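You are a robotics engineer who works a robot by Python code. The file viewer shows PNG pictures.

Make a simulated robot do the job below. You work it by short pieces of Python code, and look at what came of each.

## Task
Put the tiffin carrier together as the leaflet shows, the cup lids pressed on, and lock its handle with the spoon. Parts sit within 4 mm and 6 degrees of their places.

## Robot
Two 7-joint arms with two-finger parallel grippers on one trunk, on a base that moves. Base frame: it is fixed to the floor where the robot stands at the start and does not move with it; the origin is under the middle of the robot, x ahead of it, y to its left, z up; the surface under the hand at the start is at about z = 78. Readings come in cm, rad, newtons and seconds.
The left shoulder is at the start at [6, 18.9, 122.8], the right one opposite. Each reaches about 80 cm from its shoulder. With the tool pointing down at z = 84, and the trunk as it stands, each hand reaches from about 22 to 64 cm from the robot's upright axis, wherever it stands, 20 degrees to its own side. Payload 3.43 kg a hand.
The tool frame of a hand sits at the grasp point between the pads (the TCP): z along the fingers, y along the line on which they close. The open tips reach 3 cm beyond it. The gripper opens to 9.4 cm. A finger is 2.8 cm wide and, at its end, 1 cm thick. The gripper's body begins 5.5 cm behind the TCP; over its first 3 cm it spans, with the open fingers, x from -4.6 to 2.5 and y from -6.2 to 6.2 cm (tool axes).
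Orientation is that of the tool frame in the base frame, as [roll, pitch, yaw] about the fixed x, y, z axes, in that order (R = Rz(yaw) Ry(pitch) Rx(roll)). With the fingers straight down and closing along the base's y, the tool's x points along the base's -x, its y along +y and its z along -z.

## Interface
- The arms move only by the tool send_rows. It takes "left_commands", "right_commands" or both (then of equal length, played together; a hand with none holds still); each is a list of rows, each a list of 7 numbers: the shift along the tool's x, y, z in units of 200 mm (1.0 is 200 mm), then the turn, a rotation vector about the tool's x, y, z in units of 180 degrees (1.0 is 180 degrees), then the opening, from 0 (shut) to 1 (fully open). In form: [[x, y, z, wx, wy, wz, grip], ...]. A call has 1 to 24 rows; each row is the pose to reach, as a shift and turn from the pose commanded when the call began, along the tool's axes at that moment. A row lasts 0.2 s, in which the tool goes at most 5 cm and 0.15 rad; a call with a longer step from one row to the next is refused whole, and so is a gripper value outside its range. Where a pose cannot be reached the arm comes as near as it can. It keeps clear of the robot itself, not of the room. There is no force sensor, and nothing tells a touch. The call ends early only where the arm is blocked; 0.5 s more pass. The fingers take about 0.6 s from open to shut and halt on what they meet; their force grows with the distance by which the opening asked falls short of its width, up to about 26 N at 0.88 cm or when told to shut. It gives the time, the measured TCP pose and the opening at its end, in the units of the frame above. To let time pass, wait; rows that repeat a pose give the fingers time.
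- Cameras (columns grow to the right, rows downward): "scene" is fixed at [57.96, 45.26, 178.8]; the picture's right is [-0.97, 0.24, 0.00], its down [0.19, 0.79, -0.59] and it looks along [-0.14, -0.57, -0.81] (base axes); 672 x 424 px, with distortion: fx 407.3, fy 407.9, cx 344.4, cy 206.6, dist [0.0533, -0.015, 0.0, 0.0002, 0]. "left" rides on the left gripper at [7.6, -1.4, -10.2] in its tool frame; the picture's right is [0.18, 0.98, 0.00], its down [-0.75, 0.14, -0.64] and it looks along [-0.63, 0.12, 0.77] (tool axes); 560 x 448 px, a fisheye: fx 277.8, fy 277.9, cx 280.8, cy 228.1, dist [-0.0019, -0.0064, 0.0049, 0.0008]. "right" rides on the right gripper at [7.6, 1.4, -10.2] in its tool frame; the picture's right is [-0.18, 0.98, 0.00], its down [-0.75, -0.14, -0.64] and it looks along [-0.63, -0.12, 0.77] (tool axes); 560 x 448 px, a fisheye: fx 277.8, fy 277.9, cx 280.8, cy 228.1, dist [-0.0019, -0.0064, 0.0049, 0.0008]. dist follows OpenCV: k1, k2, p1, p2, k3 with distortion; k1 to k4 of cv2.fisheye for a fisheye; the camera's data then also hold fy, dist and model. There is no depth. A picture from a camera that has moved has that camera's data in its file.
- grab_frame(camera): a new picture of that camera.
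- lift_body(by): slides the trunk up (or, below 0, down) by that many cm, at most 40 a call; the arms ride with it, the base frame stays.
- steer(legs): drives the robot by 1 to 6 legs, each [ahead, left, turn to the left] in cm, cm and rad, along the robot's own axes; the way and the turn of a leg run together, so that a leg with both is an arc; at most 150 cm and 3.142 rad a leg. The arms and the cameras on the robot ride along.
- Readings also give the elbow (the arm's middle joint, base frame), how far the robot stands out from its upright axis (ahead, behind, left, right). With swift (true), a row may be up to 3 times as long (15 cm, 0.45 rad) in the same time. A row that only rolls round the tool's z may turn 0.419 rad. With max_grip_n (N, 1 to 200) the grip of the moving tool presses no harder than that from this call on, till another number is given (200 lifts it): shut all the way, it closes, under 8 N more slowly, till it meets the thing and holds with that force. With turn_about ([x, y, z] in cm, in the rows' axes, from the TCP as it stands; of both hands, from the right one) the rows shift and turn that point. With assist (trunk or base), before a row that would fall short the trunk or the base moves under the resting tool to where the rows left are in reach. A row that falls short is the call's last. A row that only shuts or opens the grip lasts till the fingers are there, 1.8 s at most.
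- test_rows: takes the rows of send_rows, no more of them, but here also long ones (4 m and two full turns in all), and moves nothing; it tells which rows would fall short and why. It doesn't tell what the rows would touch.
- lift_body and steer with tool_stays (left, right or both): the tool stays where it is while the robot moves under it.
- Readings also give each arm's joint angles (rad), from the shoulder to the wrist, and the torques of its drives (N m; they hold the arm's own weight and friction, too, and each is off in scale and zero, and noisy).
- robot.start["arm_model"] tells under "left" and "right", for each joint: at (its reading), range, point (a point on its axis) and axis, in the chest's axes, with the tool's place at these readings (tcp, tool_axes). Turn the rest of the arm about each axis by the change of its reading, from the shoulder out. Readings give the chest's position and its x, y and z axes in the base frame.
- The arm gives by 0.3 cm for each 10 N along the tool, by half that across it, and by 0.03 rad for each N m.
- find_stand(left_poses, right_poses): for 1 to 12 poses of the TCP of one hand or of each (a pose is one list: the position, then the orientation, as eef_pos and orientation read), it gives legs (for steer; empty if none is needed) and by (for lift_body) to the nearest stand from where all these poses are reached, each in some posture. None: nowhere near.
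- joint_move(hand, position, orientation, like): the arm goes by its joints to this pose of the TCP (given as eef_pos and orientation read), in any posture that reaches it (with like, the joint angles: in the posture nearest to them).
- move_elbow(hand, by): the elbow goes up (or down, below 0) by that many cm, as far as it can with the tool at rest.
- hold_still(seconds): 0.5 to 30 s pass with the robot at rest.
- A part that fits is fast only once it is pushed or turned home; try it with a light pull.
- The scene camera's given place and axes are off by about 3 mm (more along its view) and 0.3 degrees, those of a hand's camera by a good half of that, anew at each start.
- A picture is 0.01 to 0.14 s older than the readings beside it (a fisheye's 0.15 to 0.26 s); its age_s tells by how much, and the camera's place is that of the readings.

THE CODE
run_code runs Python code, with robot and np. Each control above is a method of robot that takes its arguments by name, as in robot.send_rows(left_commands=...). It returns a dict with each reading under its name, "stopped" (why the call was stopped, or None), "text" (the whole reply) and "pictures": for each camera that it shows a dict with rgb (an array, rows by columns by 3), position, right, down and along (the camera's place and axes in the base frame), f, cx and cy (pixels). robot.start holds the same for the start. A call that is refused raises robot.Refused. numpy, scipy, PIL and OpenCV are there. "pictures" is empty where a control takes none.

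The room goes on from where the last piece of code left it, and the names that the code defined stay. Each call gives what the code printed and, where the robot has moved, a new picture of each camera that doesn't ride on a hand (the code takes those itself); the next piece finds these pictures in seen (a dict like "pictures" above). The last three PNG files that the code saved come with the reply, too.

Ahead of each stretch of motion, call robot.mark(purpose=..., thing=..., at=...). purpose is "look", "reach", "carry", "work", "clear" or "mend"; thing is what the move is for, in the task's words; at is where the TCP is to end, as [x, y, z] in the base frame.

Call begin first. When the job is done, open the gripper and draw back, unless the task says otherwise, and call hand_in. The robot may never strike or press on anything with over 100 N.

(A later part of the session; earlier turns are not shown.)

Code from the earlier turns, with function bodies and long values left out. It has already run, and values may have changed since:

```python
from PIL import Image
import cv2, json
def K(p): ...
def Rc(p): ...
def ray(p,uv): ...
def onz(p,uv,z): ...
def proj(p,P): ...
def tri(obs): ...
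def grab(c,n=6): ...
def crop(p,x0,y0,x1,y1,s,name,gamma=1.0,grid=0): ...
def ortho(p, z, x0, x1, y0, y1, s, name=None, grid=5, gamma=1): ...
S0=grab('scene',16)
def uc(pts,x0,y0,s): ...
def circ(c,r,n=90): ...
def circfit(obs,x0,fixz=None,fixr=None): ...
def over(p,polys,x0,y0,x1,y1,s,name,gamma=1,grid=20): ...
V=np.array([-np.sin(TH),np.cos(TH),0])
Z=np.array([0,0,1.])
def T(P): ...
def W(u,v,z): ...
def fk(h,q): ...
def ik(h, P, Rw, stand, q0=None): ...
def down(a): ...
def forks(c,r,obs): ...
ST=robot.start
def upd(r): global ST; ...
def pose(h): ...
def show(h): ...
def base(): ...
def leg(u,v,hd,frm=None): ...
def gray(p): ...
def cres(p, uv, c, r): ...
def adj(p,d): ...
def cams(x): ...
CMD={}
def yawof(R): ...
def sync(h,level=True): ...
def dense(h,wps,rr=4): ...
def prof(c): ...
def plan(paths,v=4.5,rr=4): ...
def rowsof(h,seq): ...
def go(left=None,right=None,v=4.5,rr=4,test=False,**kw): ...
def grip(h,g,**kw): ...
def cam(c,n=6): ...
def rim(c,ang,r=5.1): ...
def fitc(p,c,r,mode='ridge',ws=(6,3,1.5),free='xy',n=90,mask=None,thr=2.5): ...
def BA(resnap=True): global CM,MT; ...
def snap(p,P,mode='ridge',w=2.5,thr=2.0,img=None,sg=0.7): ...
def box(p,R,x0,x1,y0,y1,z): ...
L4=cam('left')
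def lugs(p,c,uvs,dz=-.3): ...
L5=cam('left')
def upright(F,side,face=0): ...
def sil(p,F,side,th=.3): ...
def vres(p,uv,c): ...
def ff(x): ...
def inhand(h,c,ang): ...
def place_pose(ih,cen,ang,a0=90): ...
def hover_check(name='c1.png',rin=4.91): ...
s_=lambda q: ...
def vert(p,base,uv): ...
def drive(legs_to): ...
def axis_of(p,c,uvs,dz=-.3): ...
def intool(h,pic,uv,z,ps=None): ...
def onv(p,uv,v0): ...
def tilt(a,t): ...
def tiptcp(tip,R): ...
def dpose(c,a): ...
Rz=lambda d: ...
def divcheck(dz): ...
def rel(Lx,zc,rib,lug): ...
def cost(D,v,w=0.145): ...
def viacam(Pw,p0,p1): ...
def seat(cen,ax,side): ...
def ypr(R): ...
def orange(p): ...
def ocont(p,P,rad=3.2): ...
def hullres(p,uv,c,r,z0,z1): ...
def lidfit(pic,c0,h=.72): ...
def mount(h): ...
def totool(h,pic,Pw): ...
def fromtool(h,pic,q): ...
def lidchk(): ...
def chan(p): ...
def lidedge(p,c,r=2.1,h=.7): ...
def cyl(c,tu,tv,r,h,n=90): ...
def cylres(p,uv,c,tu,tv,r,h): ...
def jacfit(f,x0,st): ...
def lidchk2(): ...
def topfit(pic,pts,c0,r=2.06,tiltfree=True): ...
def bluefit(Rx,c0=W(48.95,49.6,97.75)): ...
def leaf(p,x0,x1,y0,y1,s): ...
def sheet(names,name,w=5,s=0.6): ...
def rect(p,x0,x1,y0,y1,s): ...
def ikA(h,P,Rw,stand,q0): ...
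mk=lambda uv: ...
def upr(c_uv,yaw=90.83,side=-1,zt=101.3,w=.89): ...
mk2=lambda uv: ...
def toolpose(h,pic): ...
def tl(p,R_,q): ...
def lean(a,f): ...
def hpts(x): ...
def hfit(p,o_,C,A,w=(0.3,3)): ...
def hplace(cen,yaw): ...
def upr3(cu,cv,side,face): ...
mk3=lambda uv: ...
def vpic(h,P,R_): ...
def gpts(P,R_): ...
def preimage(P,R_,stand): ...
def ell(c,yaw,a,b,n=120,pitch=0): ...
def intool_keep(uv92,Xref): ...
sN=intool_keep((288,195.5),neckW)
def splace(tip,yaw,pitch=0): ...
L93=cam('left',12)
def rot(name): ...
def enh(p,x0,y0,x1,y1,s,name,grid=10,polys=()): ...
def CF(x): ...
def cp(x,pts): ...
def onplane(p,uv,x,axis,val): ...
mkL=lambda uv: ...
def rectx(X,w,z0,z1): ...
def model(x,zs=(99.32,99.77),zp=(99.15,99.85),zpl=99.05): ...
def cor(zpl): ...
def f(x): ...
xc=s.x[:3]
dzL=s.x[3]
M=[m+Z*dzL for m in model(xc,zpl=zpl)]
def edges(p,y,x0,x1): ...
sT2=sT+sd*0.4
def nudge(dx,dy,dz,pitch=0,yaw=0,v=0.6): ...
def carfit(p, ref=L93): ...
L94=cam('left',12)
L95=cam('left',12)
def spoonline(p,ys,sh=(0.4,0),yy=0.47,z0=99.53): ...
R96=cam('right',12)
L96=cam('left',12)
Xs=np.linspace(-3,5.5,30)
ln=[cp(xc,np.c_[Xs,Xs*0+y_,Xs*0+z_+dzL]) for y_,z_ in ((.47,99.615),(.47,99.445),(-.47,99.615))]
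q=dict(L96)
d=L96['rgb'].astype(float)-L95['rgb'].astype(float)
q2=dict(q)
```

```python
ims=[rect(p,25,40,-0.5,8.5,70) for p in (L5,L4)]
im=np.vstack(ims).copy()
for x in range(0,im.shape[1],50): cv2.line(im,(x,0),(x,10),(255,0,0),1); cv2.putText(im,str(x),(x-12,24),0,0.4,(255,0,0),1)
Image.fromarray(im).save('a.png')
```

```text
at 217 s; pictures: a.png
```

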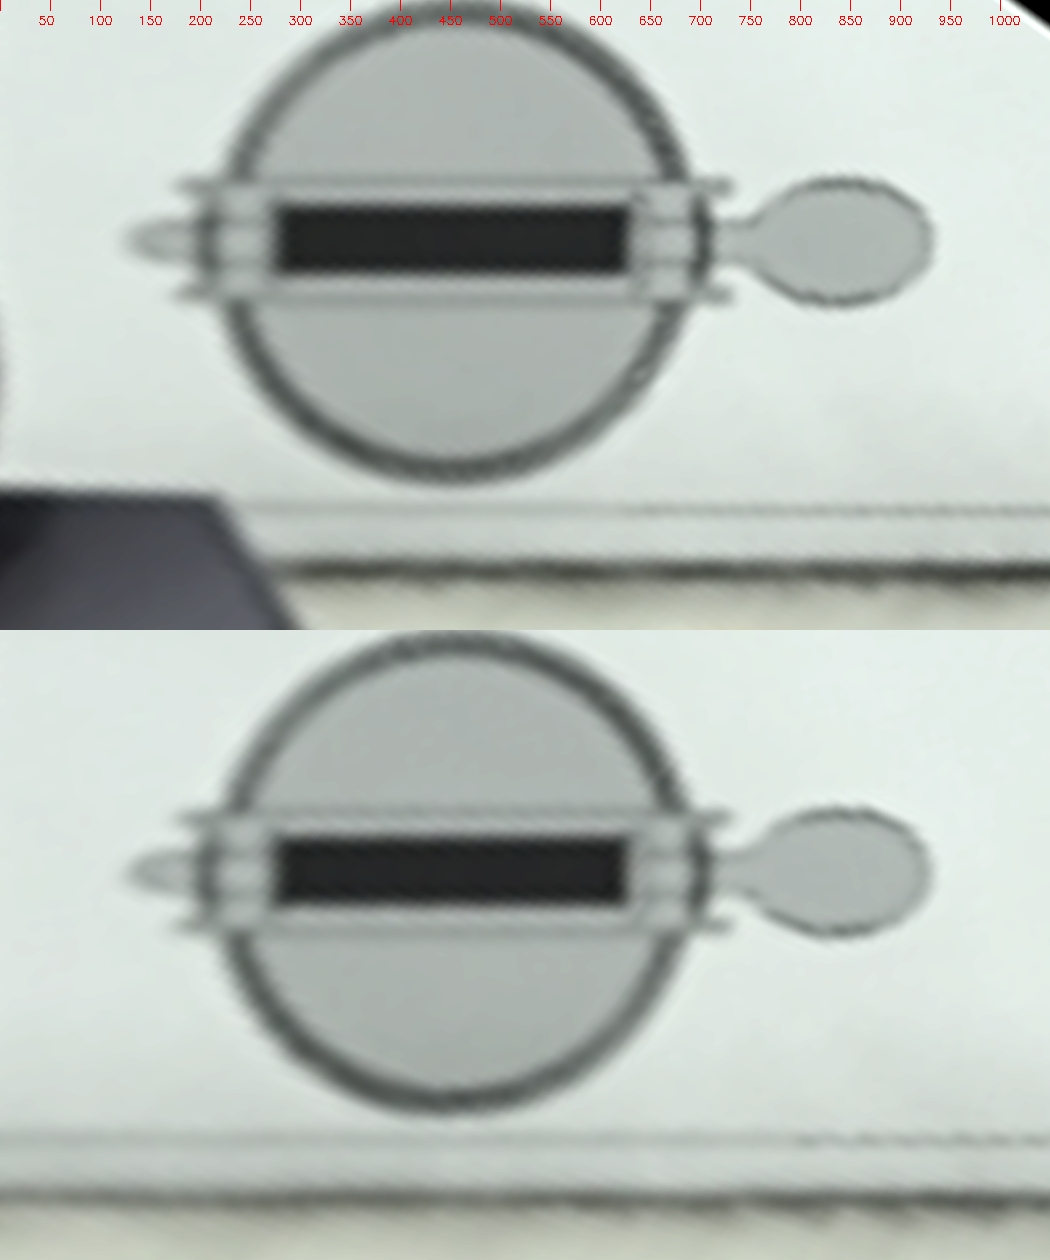

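```python
r=nudge(2.8,0,0.0,v=0.7)
R97=cam('right',12); L97=cam('left',12); S97=cam('scene',12); print(carfit(L97))
print([t[2:] for t in spoonline(L97,[4,20,40,56,84,92,112,125,140,155])])
enh(L97,70,190,125,260,15,'a.png',10); enh(R97,245,150,335,268,8,'b.png',10); crop(S97,205,230,280,305,12,'c.png',0.8,10)
```

```text
right uvz [ 49.17  39.26 101.49] a 90.63 z-axis [-0.005  0.563 -0.826] gap 2.62 q [-0.4, 1.007, 0.541, 0.857, 0.908, 0.742, -1.932]
   meas-cmd [ 0.02  0.02 -0.06] [-0.0018 -0.0014 -0.0085]
[[0.06, -0.53], [0.39, 0.2], [0.69, -0.68]]
[(-9.48, 99.56), (-8.64, 99.74), (-7.53, 99.56), (-6.64, 99.54), (-5.08, 99.55), (-4.61, 99.51), (-3.44, 99.53), (-2.65, 99.52), (-1.7, 99.52), (-0.73, 99.54)]
at 219 s; pictures: scene, a.png, b.png, c.png
```

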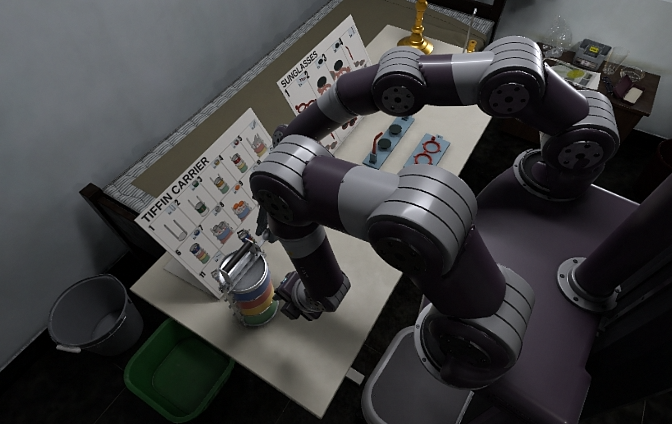

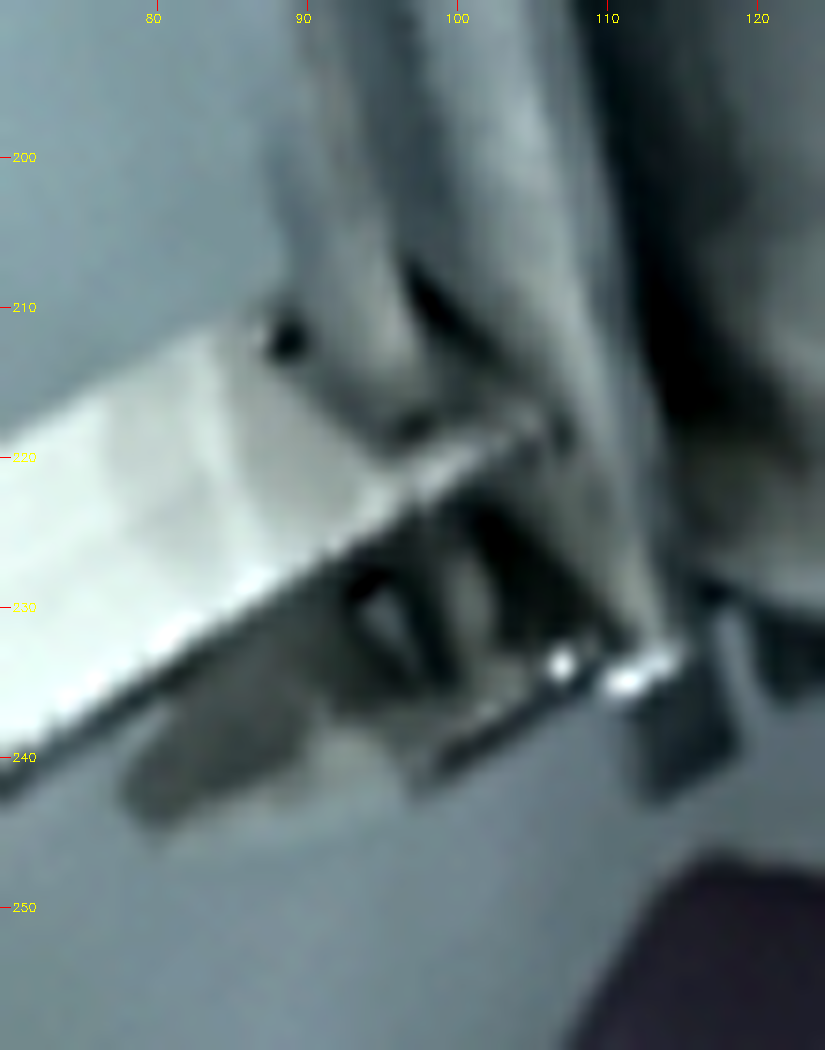

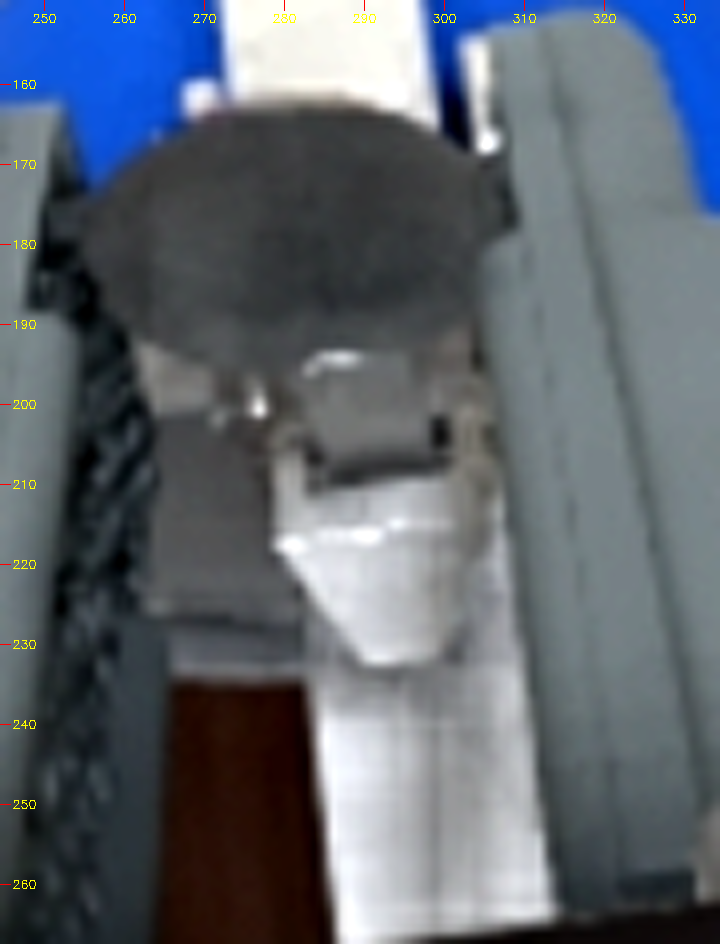

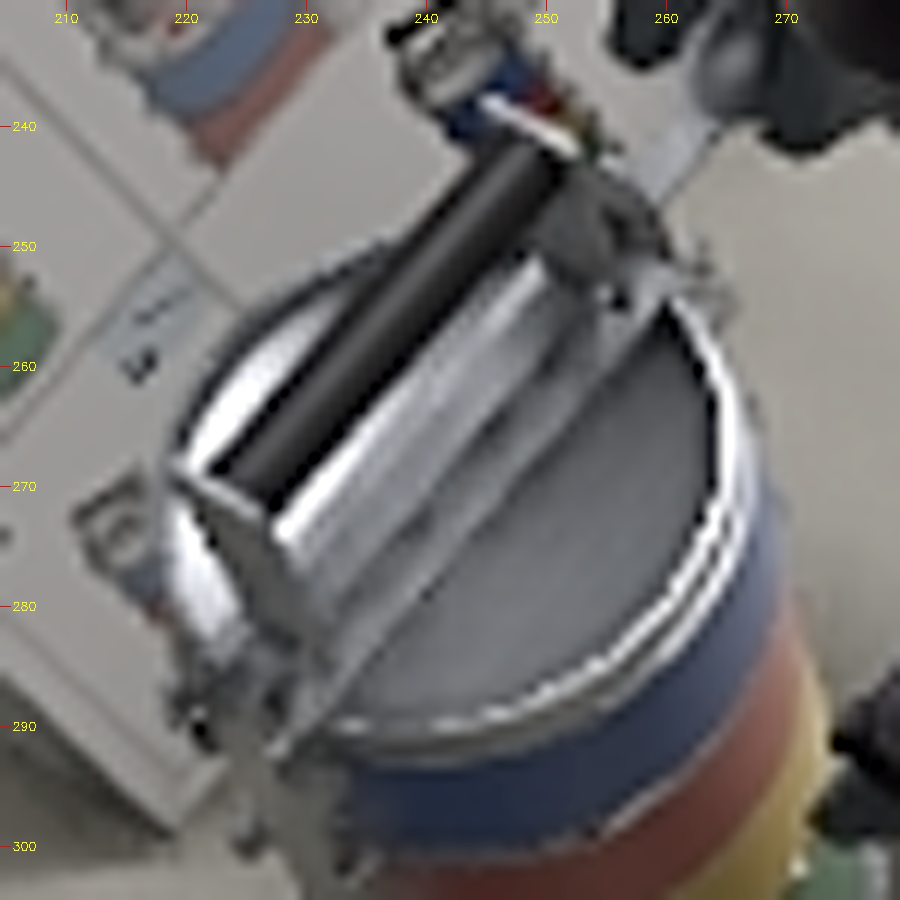

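```python
marks=[cp(xc,[(X_,0,99.615+dzL),(X_,1.4,99.615+dzL)]) for X_ in (-9,-8,-7,-6.63)]
q=dict(L97); q.update({k:L93[k] for k in ('position','right','down','along')})
enh(q,45,0,115,85,12,'a.png',10,marks)
o_,A=CF(xc); print('in-hand neck',(A.T@(fromtool('right',R97,sN)-o_)).round(2),'tip',(A.T@(fromtool('right',R97,sT2)-o_)).round(2))
```

```text
in-hand neck [-7.79  0.15 99.62] tip [ 6.04  0.09 99.67]
at 219 s; pictures: a.png
```

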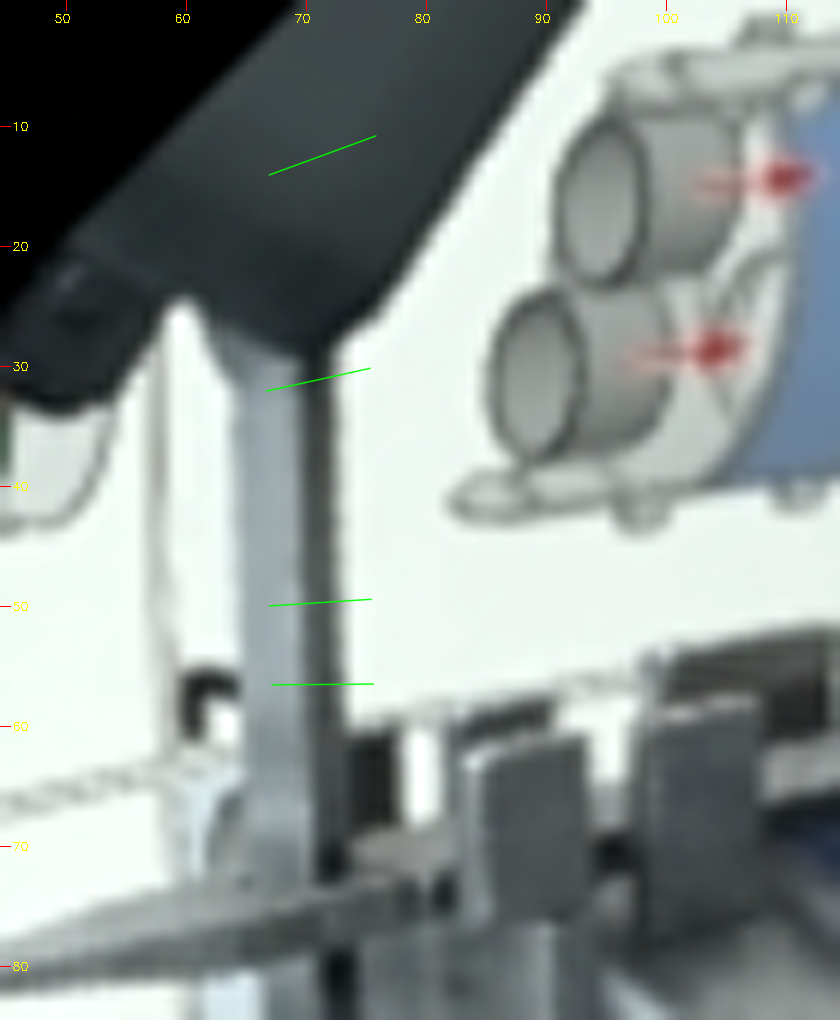

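```python
r=nudge(1.25,0,-0.03,v=0.7)
R98=cam('right',12); L98=cam('left',12); S98=cam('scene',12); print(carfit(L98))
q=dict(L98); q.update({k:L93[k] for k in ('position','right','down','along')})
enh(q,45,0,115,85,12,'a.png',10,marks)
enh(q,70,200,125,270,15,'b.png',10,[cp(xc,[(7.25,0,99.55+dzL)])]); crop(S98,205,230,280,305,12,'c.png',0.8,10)
```

```text
right uvz [ 49.21  40.47 101.53] a 90.89 z-axis [-0.008  0.564 -0.826] gap 2.62 q [-0.422, 1.033, 0.517, 0.836, 0.894, 0.745, -1.897]
   meas-cmd [ 0.08 -0.02  0.01] [-0.0008 -0.0005 -0.004 ]
[[0.01, -0.55], [0.56, 0.58], [0.86, -0.73]]
at 220 s; pictures: scene, a.png, b.png, c.png
```

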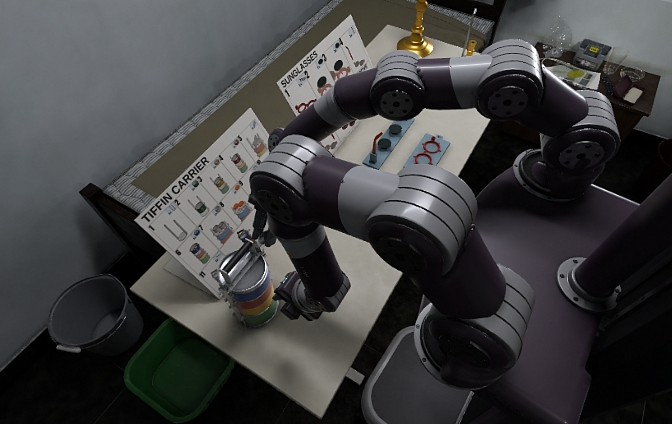

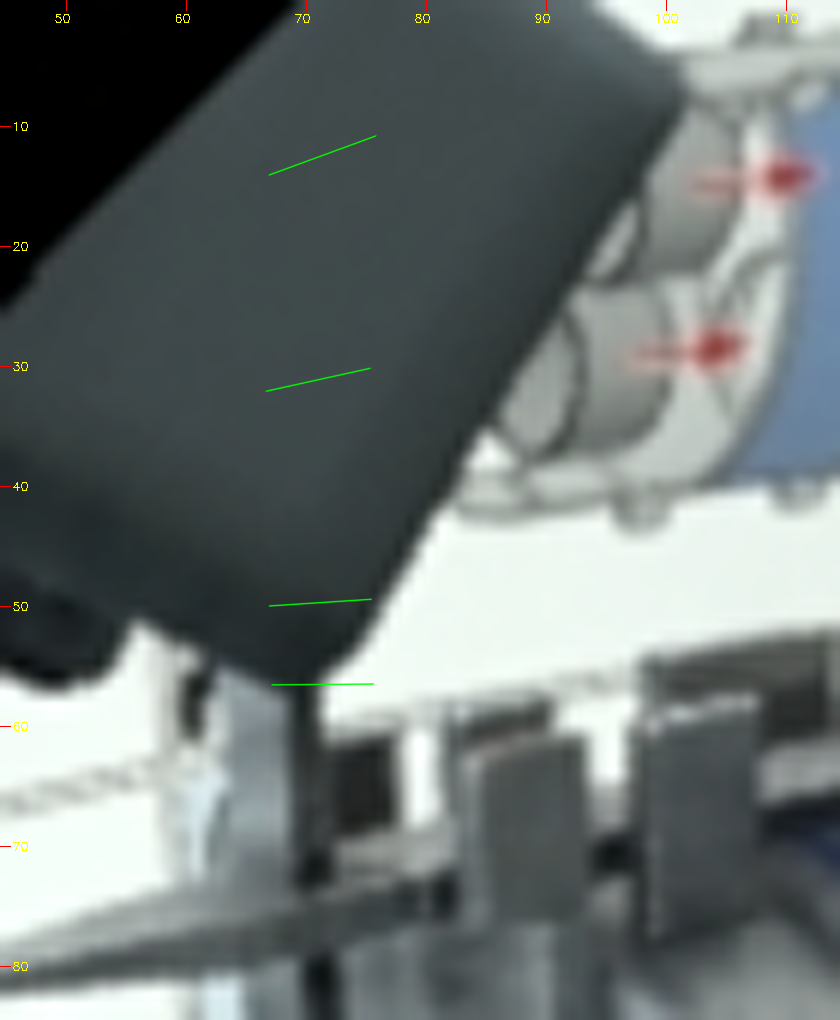

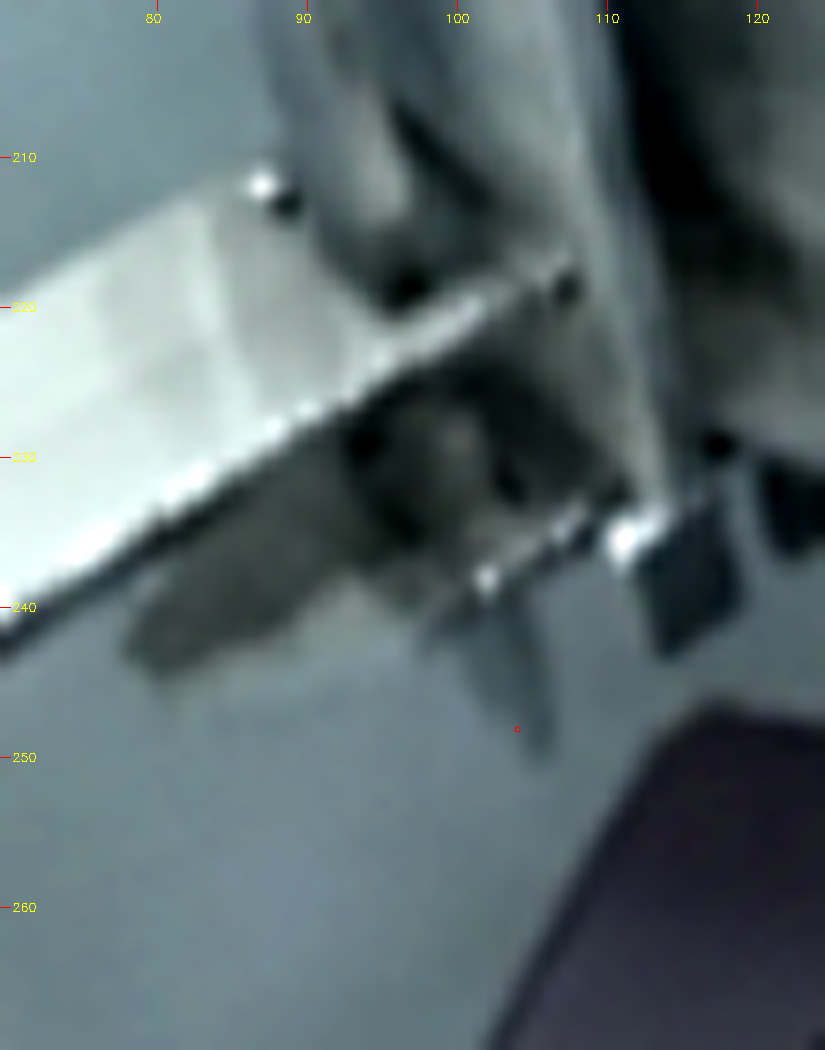

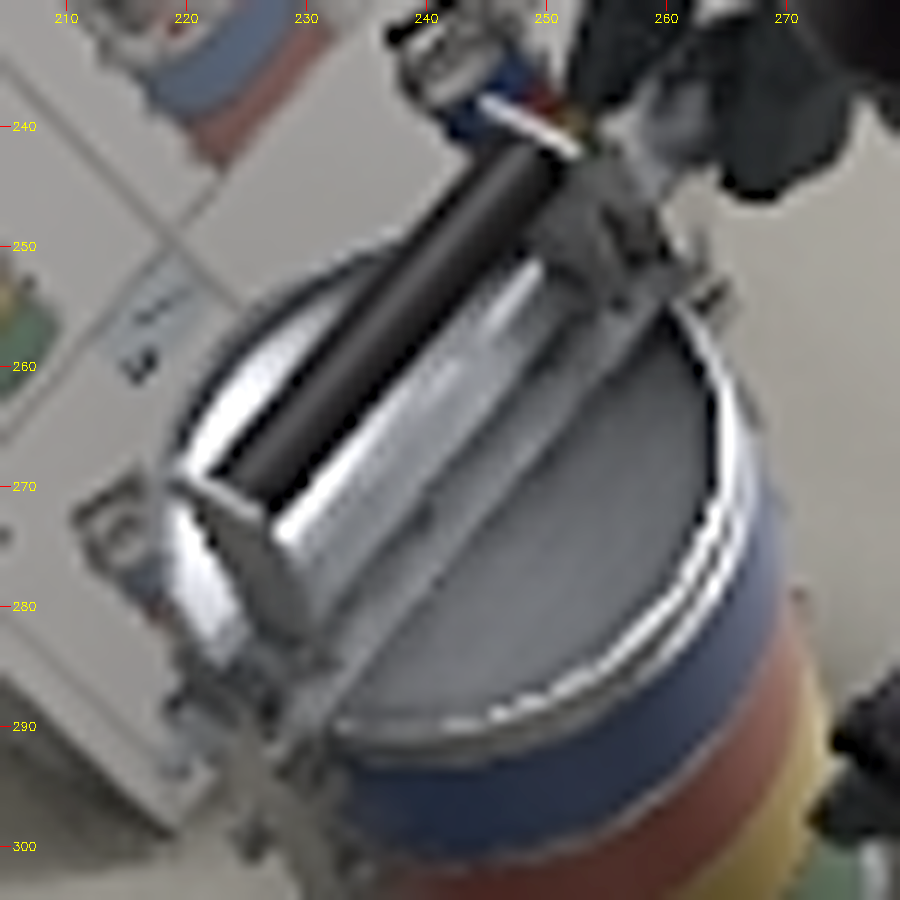

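```python
Pc,Rc_=CMD['right']; E=Pc-Rc_[:,2]*7-V*6+Z*1
robot.mark(purpose='clear',thing='spoon',at=E.tolist())
r=grip('right',0.5,max_grip_n=200)
if ST['right_finger_gap']>4: r=go(right=[(Pc-Rc_[:,2]*4,Rc_,0.5,2),(E,Rc_,1.0)],v=3.5)
R99=cam('right',12); L99=cam('left',12); S99=cam('scene',12); print(carfit(L99))
q=dict(L99); q.update({k:L93[k] for k in ('position','right','down','along')})
sp=[cp(xc,[(7.25,0,99.4+dzL)]),cp(xc,np.c_[-8.62+2.06*np.cos(np.linspace(0,6.3,60)),1.4*np.sin(np.linspace(0,6.3,60)),np.full(60,99.48+dzL)])]
over(q,sp,20,0,240,280,4.5,'a.png',0.8,20); crop(R99,200,90,380,270,6,'b.png',0.8,20); crop(S99,195,215,295,330,9,'c.png',0.8,10)
```

```text
right uvz [ 49.17  40.47 101.51] a 90.93 z-axis [-0.01   0.562 -0.827] gap 4.72 q [-0.422, 1.035, 0.517, 0.836, 0.894, 0.747, -1.895]
right uvz [ 49.03  30.61 108.49] a 91.05 z-axis [-0.011  0.565 -0.825] gap 9.39 q [-0.232, 0.738, 0.611, 1.038, 0.838, 0.846, -2.016]
   meas-cmd [-0.17  0.07  0.19] [ 0.0002  0.0005 -0.0013]
[[0.44, 0.46], [0.99, 0.95], [0.57, 0.1]]
at 222 s; pictures: scene, a.png, b.png, c.png
```

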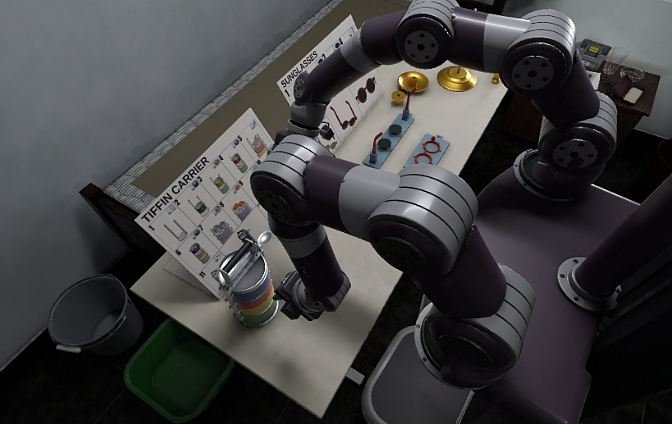

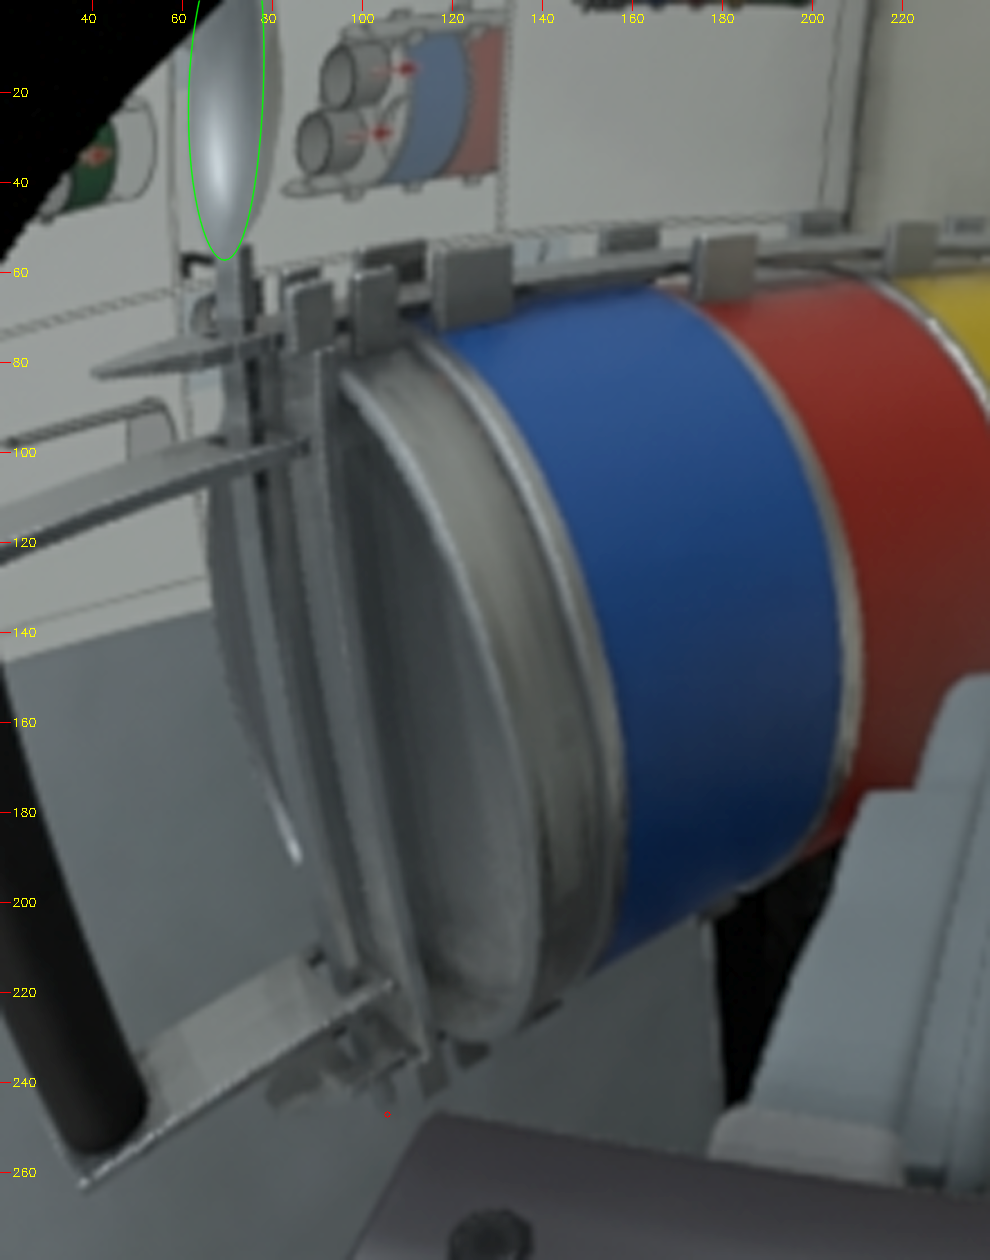

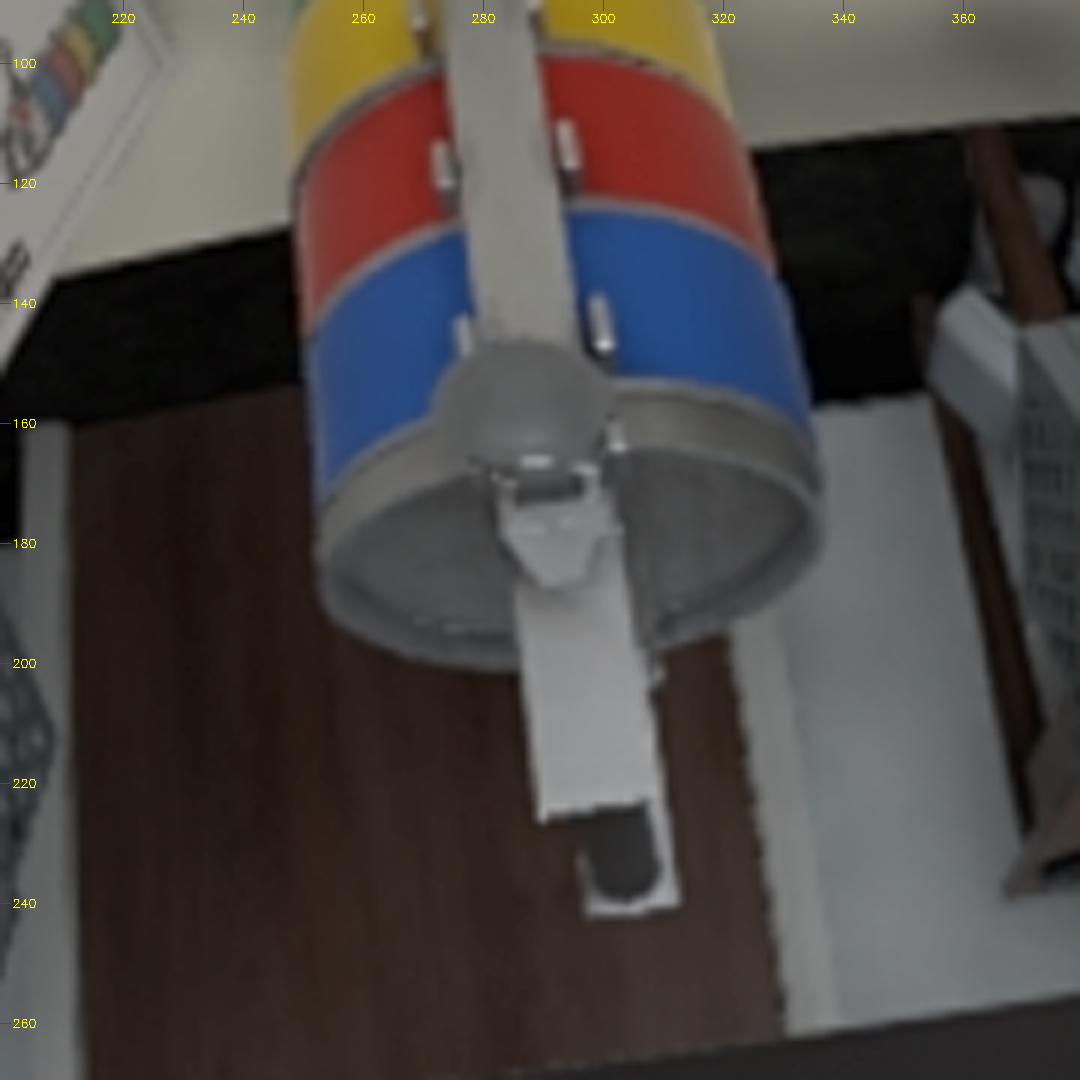

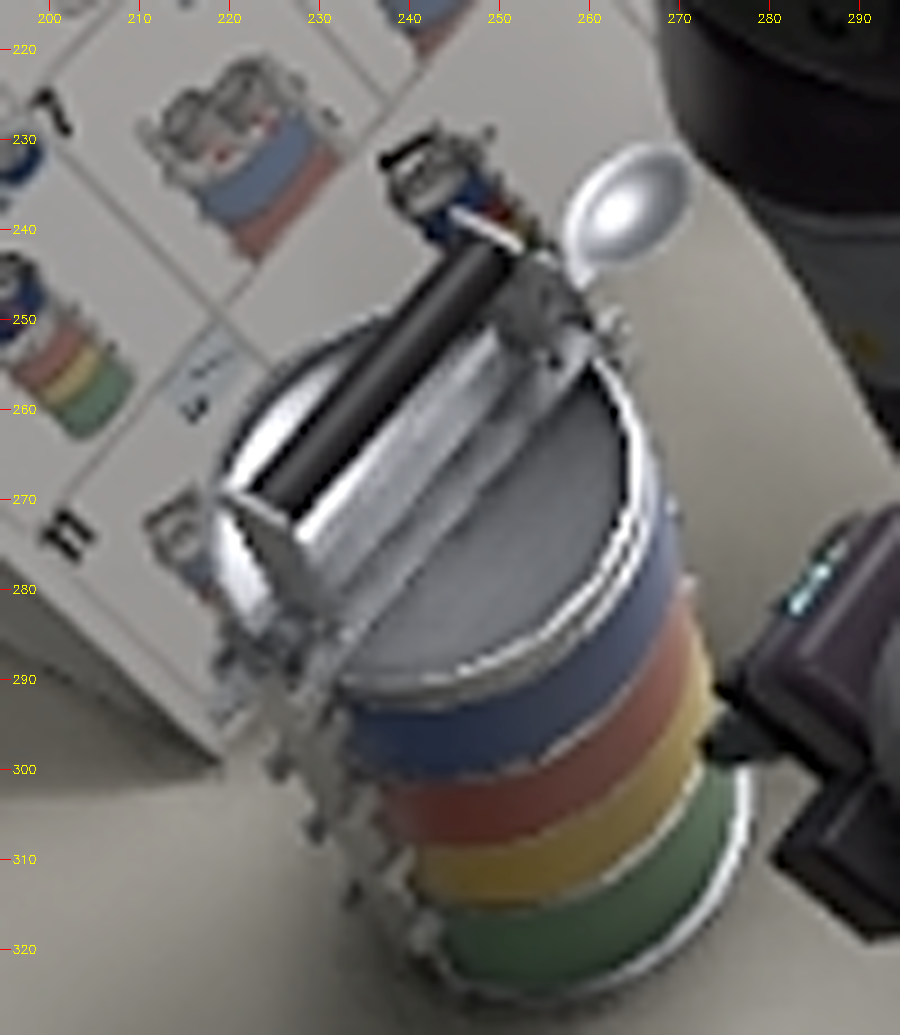

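```python
enh(q,85,222,120,258,24,'a.png',5,[cp(xc,[(X_,0.2,99.35+dzL)]) for X_ in (6.85,7.25,7.65)])
enh(q,45,15,105,85,13,'b.png',10,[cp(xc,[(X_,-1.4,99.48+dzL),(X_,1.4,99.48+dzL)]) for X_ in (-7.07,-6.67,-6.27)])
Pc,Rc_=CMD['left']; E=W(31,58,108)
go(left=[(Pc-Rc_[:,2]*3+V*1,Rc_,0.36,2),(E,lean(80,12),1.0)],test=True)
```

```text
5 every row is in reach
at 222 s; pictures: scene, a.png, b.png
```

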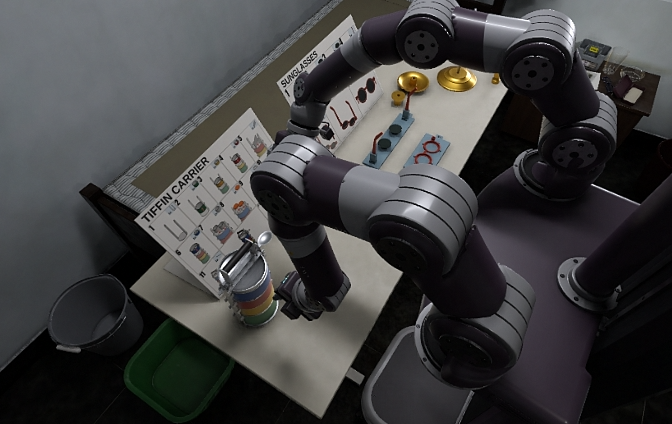

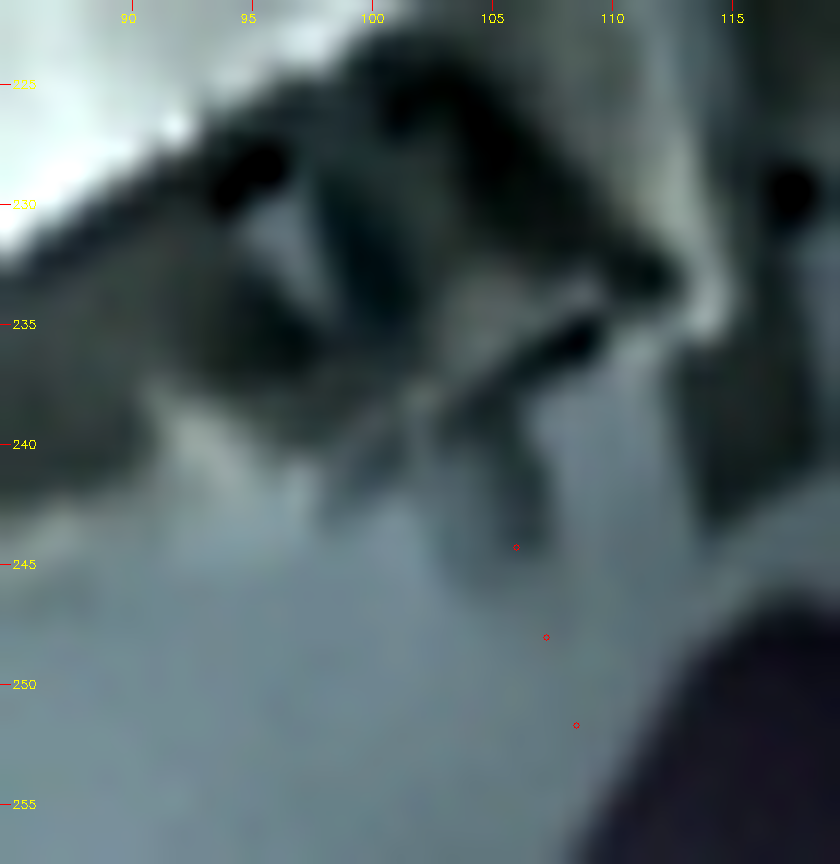

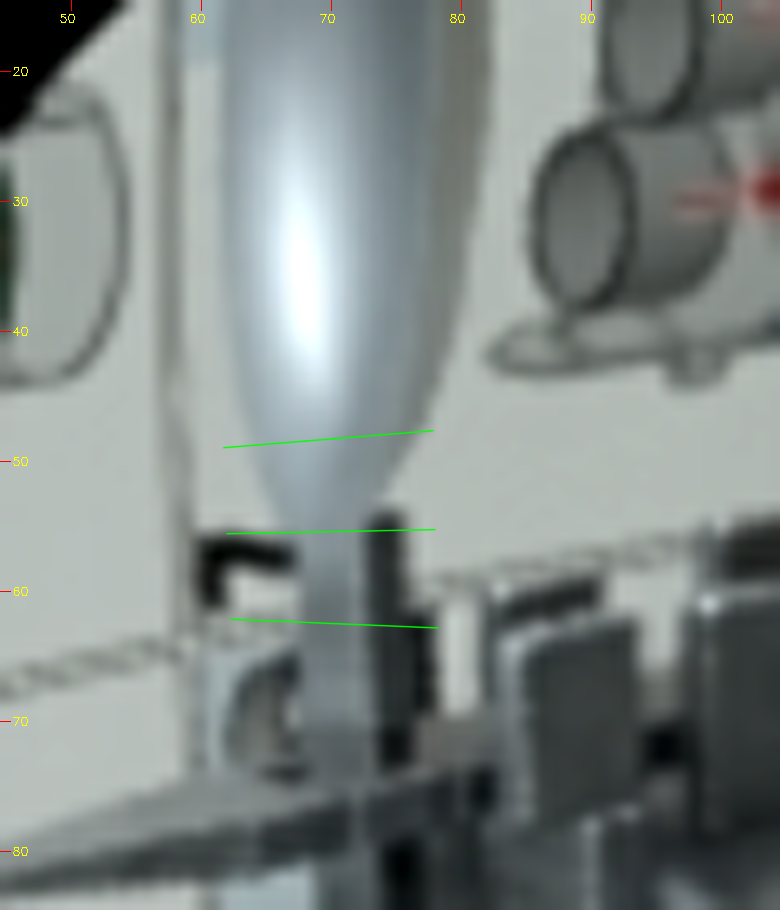

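```python
robot.mark(purpose='clear',thing='tiffin carrier',at=E.tolist())
r=go(left=[(Pc-Rc_[:,2]*3+V*1,Rc_,0.36,2),(E,lean(80,12),1.0)])
L100=cam('left',12); R100=cam('right',12); S100=cam('scene',12)
Image.fromarray(np.vstack([cv2.resize(S0['rgb'][0:424,100:560],None,fx=1.9,fy=1.9)[:640],cv2.resize(S100['rgb'][0:424,100:560],None,fx=1.9,fy=1.9)[:640]])).save('a.png')
crop(S100,195,215,295,335,9,'b.png',0.8,10); crop(L100,0,0,560,448,2,'c.png',0.8,40)
```

```text
left uvz [ 31.24  57.77 108.03] a 80.0 z-axis [ 0.207 -0.034 -0.978] gap 9.39 q [0.468, 0.398, 0.347, 2.328, -0.799, -0.161, 1.789]
   meas-cmd [ 0.24 -0.23  0.03] [ 0.0016 -0.0025  0.0005]
at 224 s; pictures: scene, a.png, b.png, c.png
```

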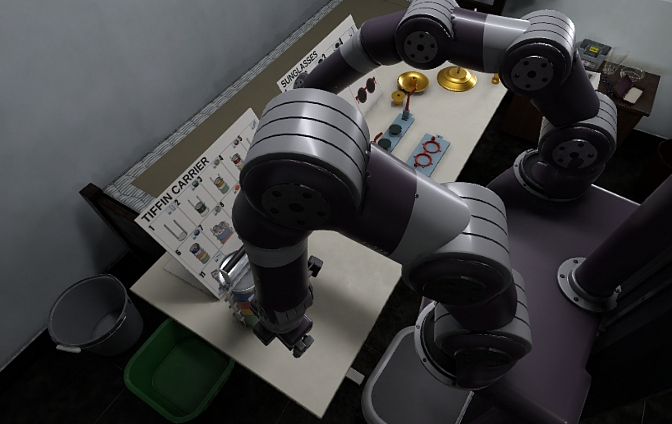

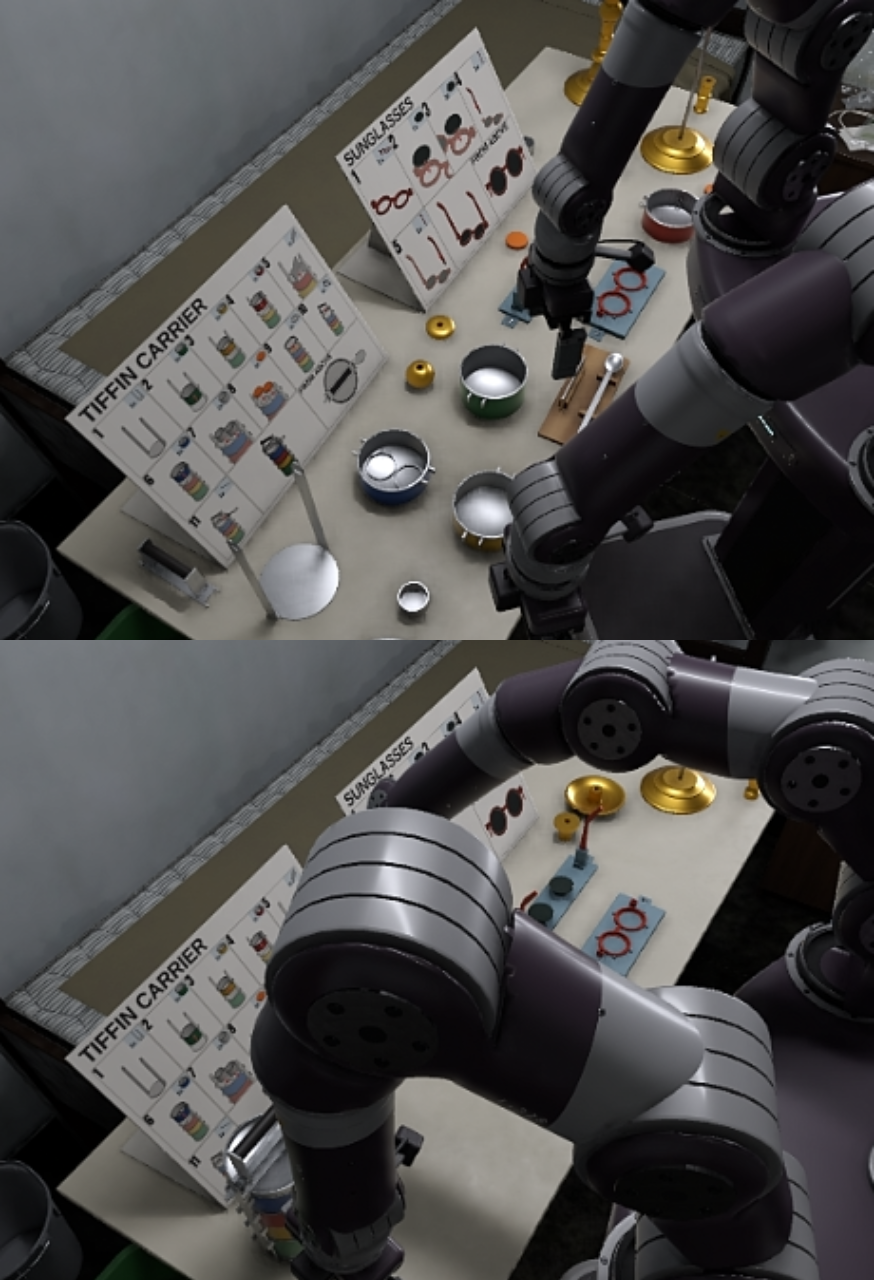

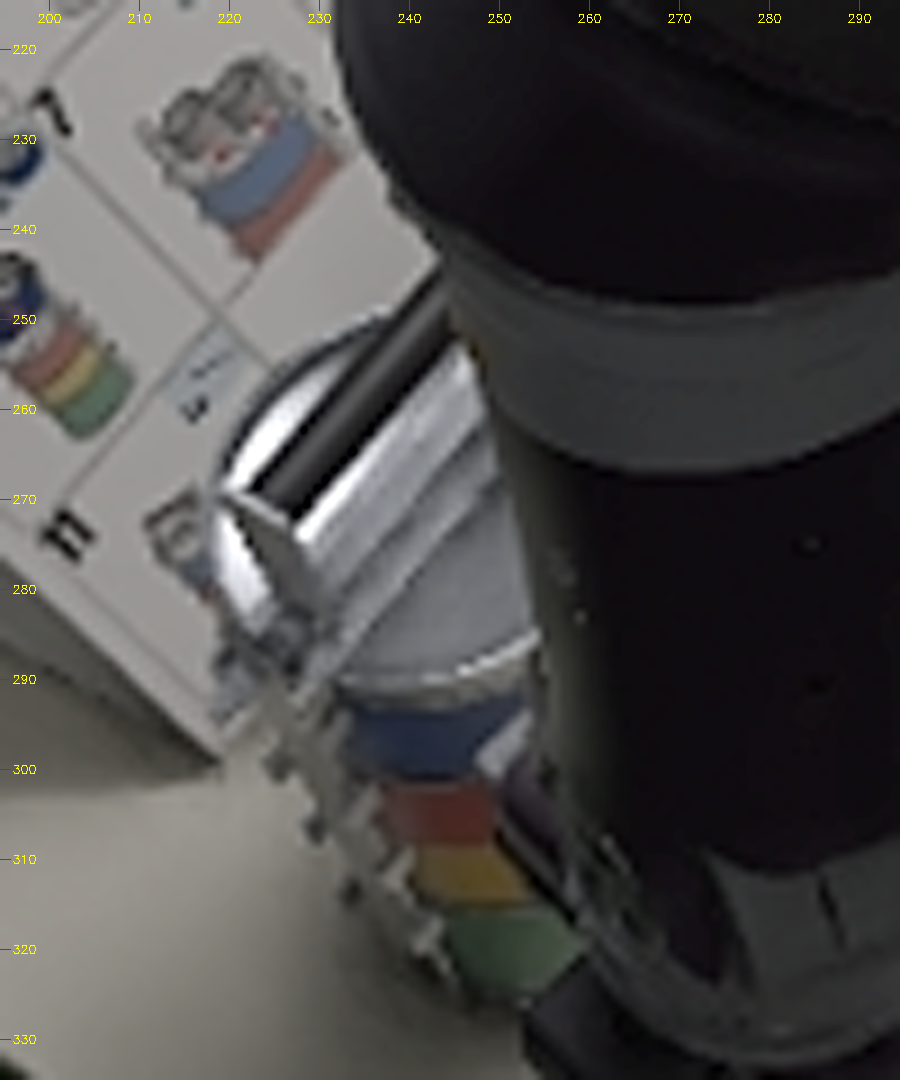

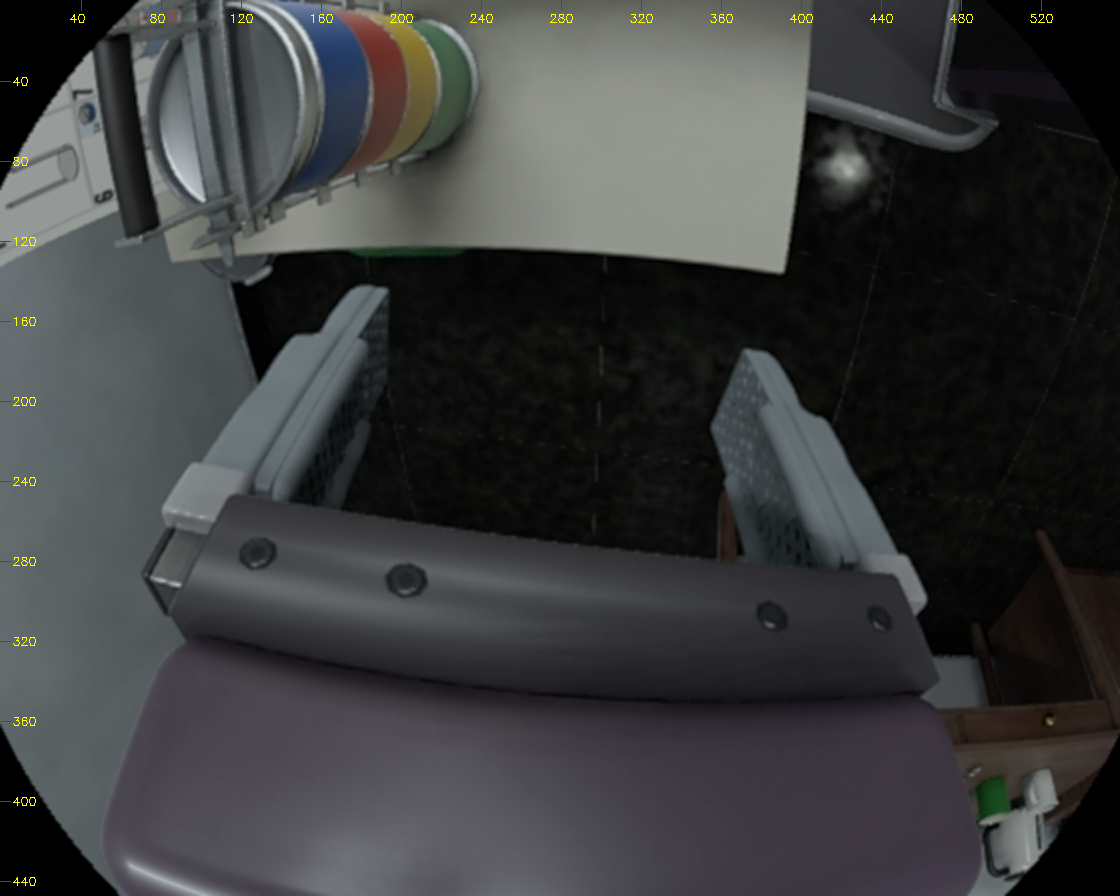

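```python
enh(L100,50,0,245,145,5.5,'a.png',20,[cp(xc,[(X_,0,99.45)]) for X_ in (5.57,7.25)])
crop(R100,180,20,400,270,4,'b.png',0.8,20)
```

```text
at 224 s; pictures: a.png, b.png
```

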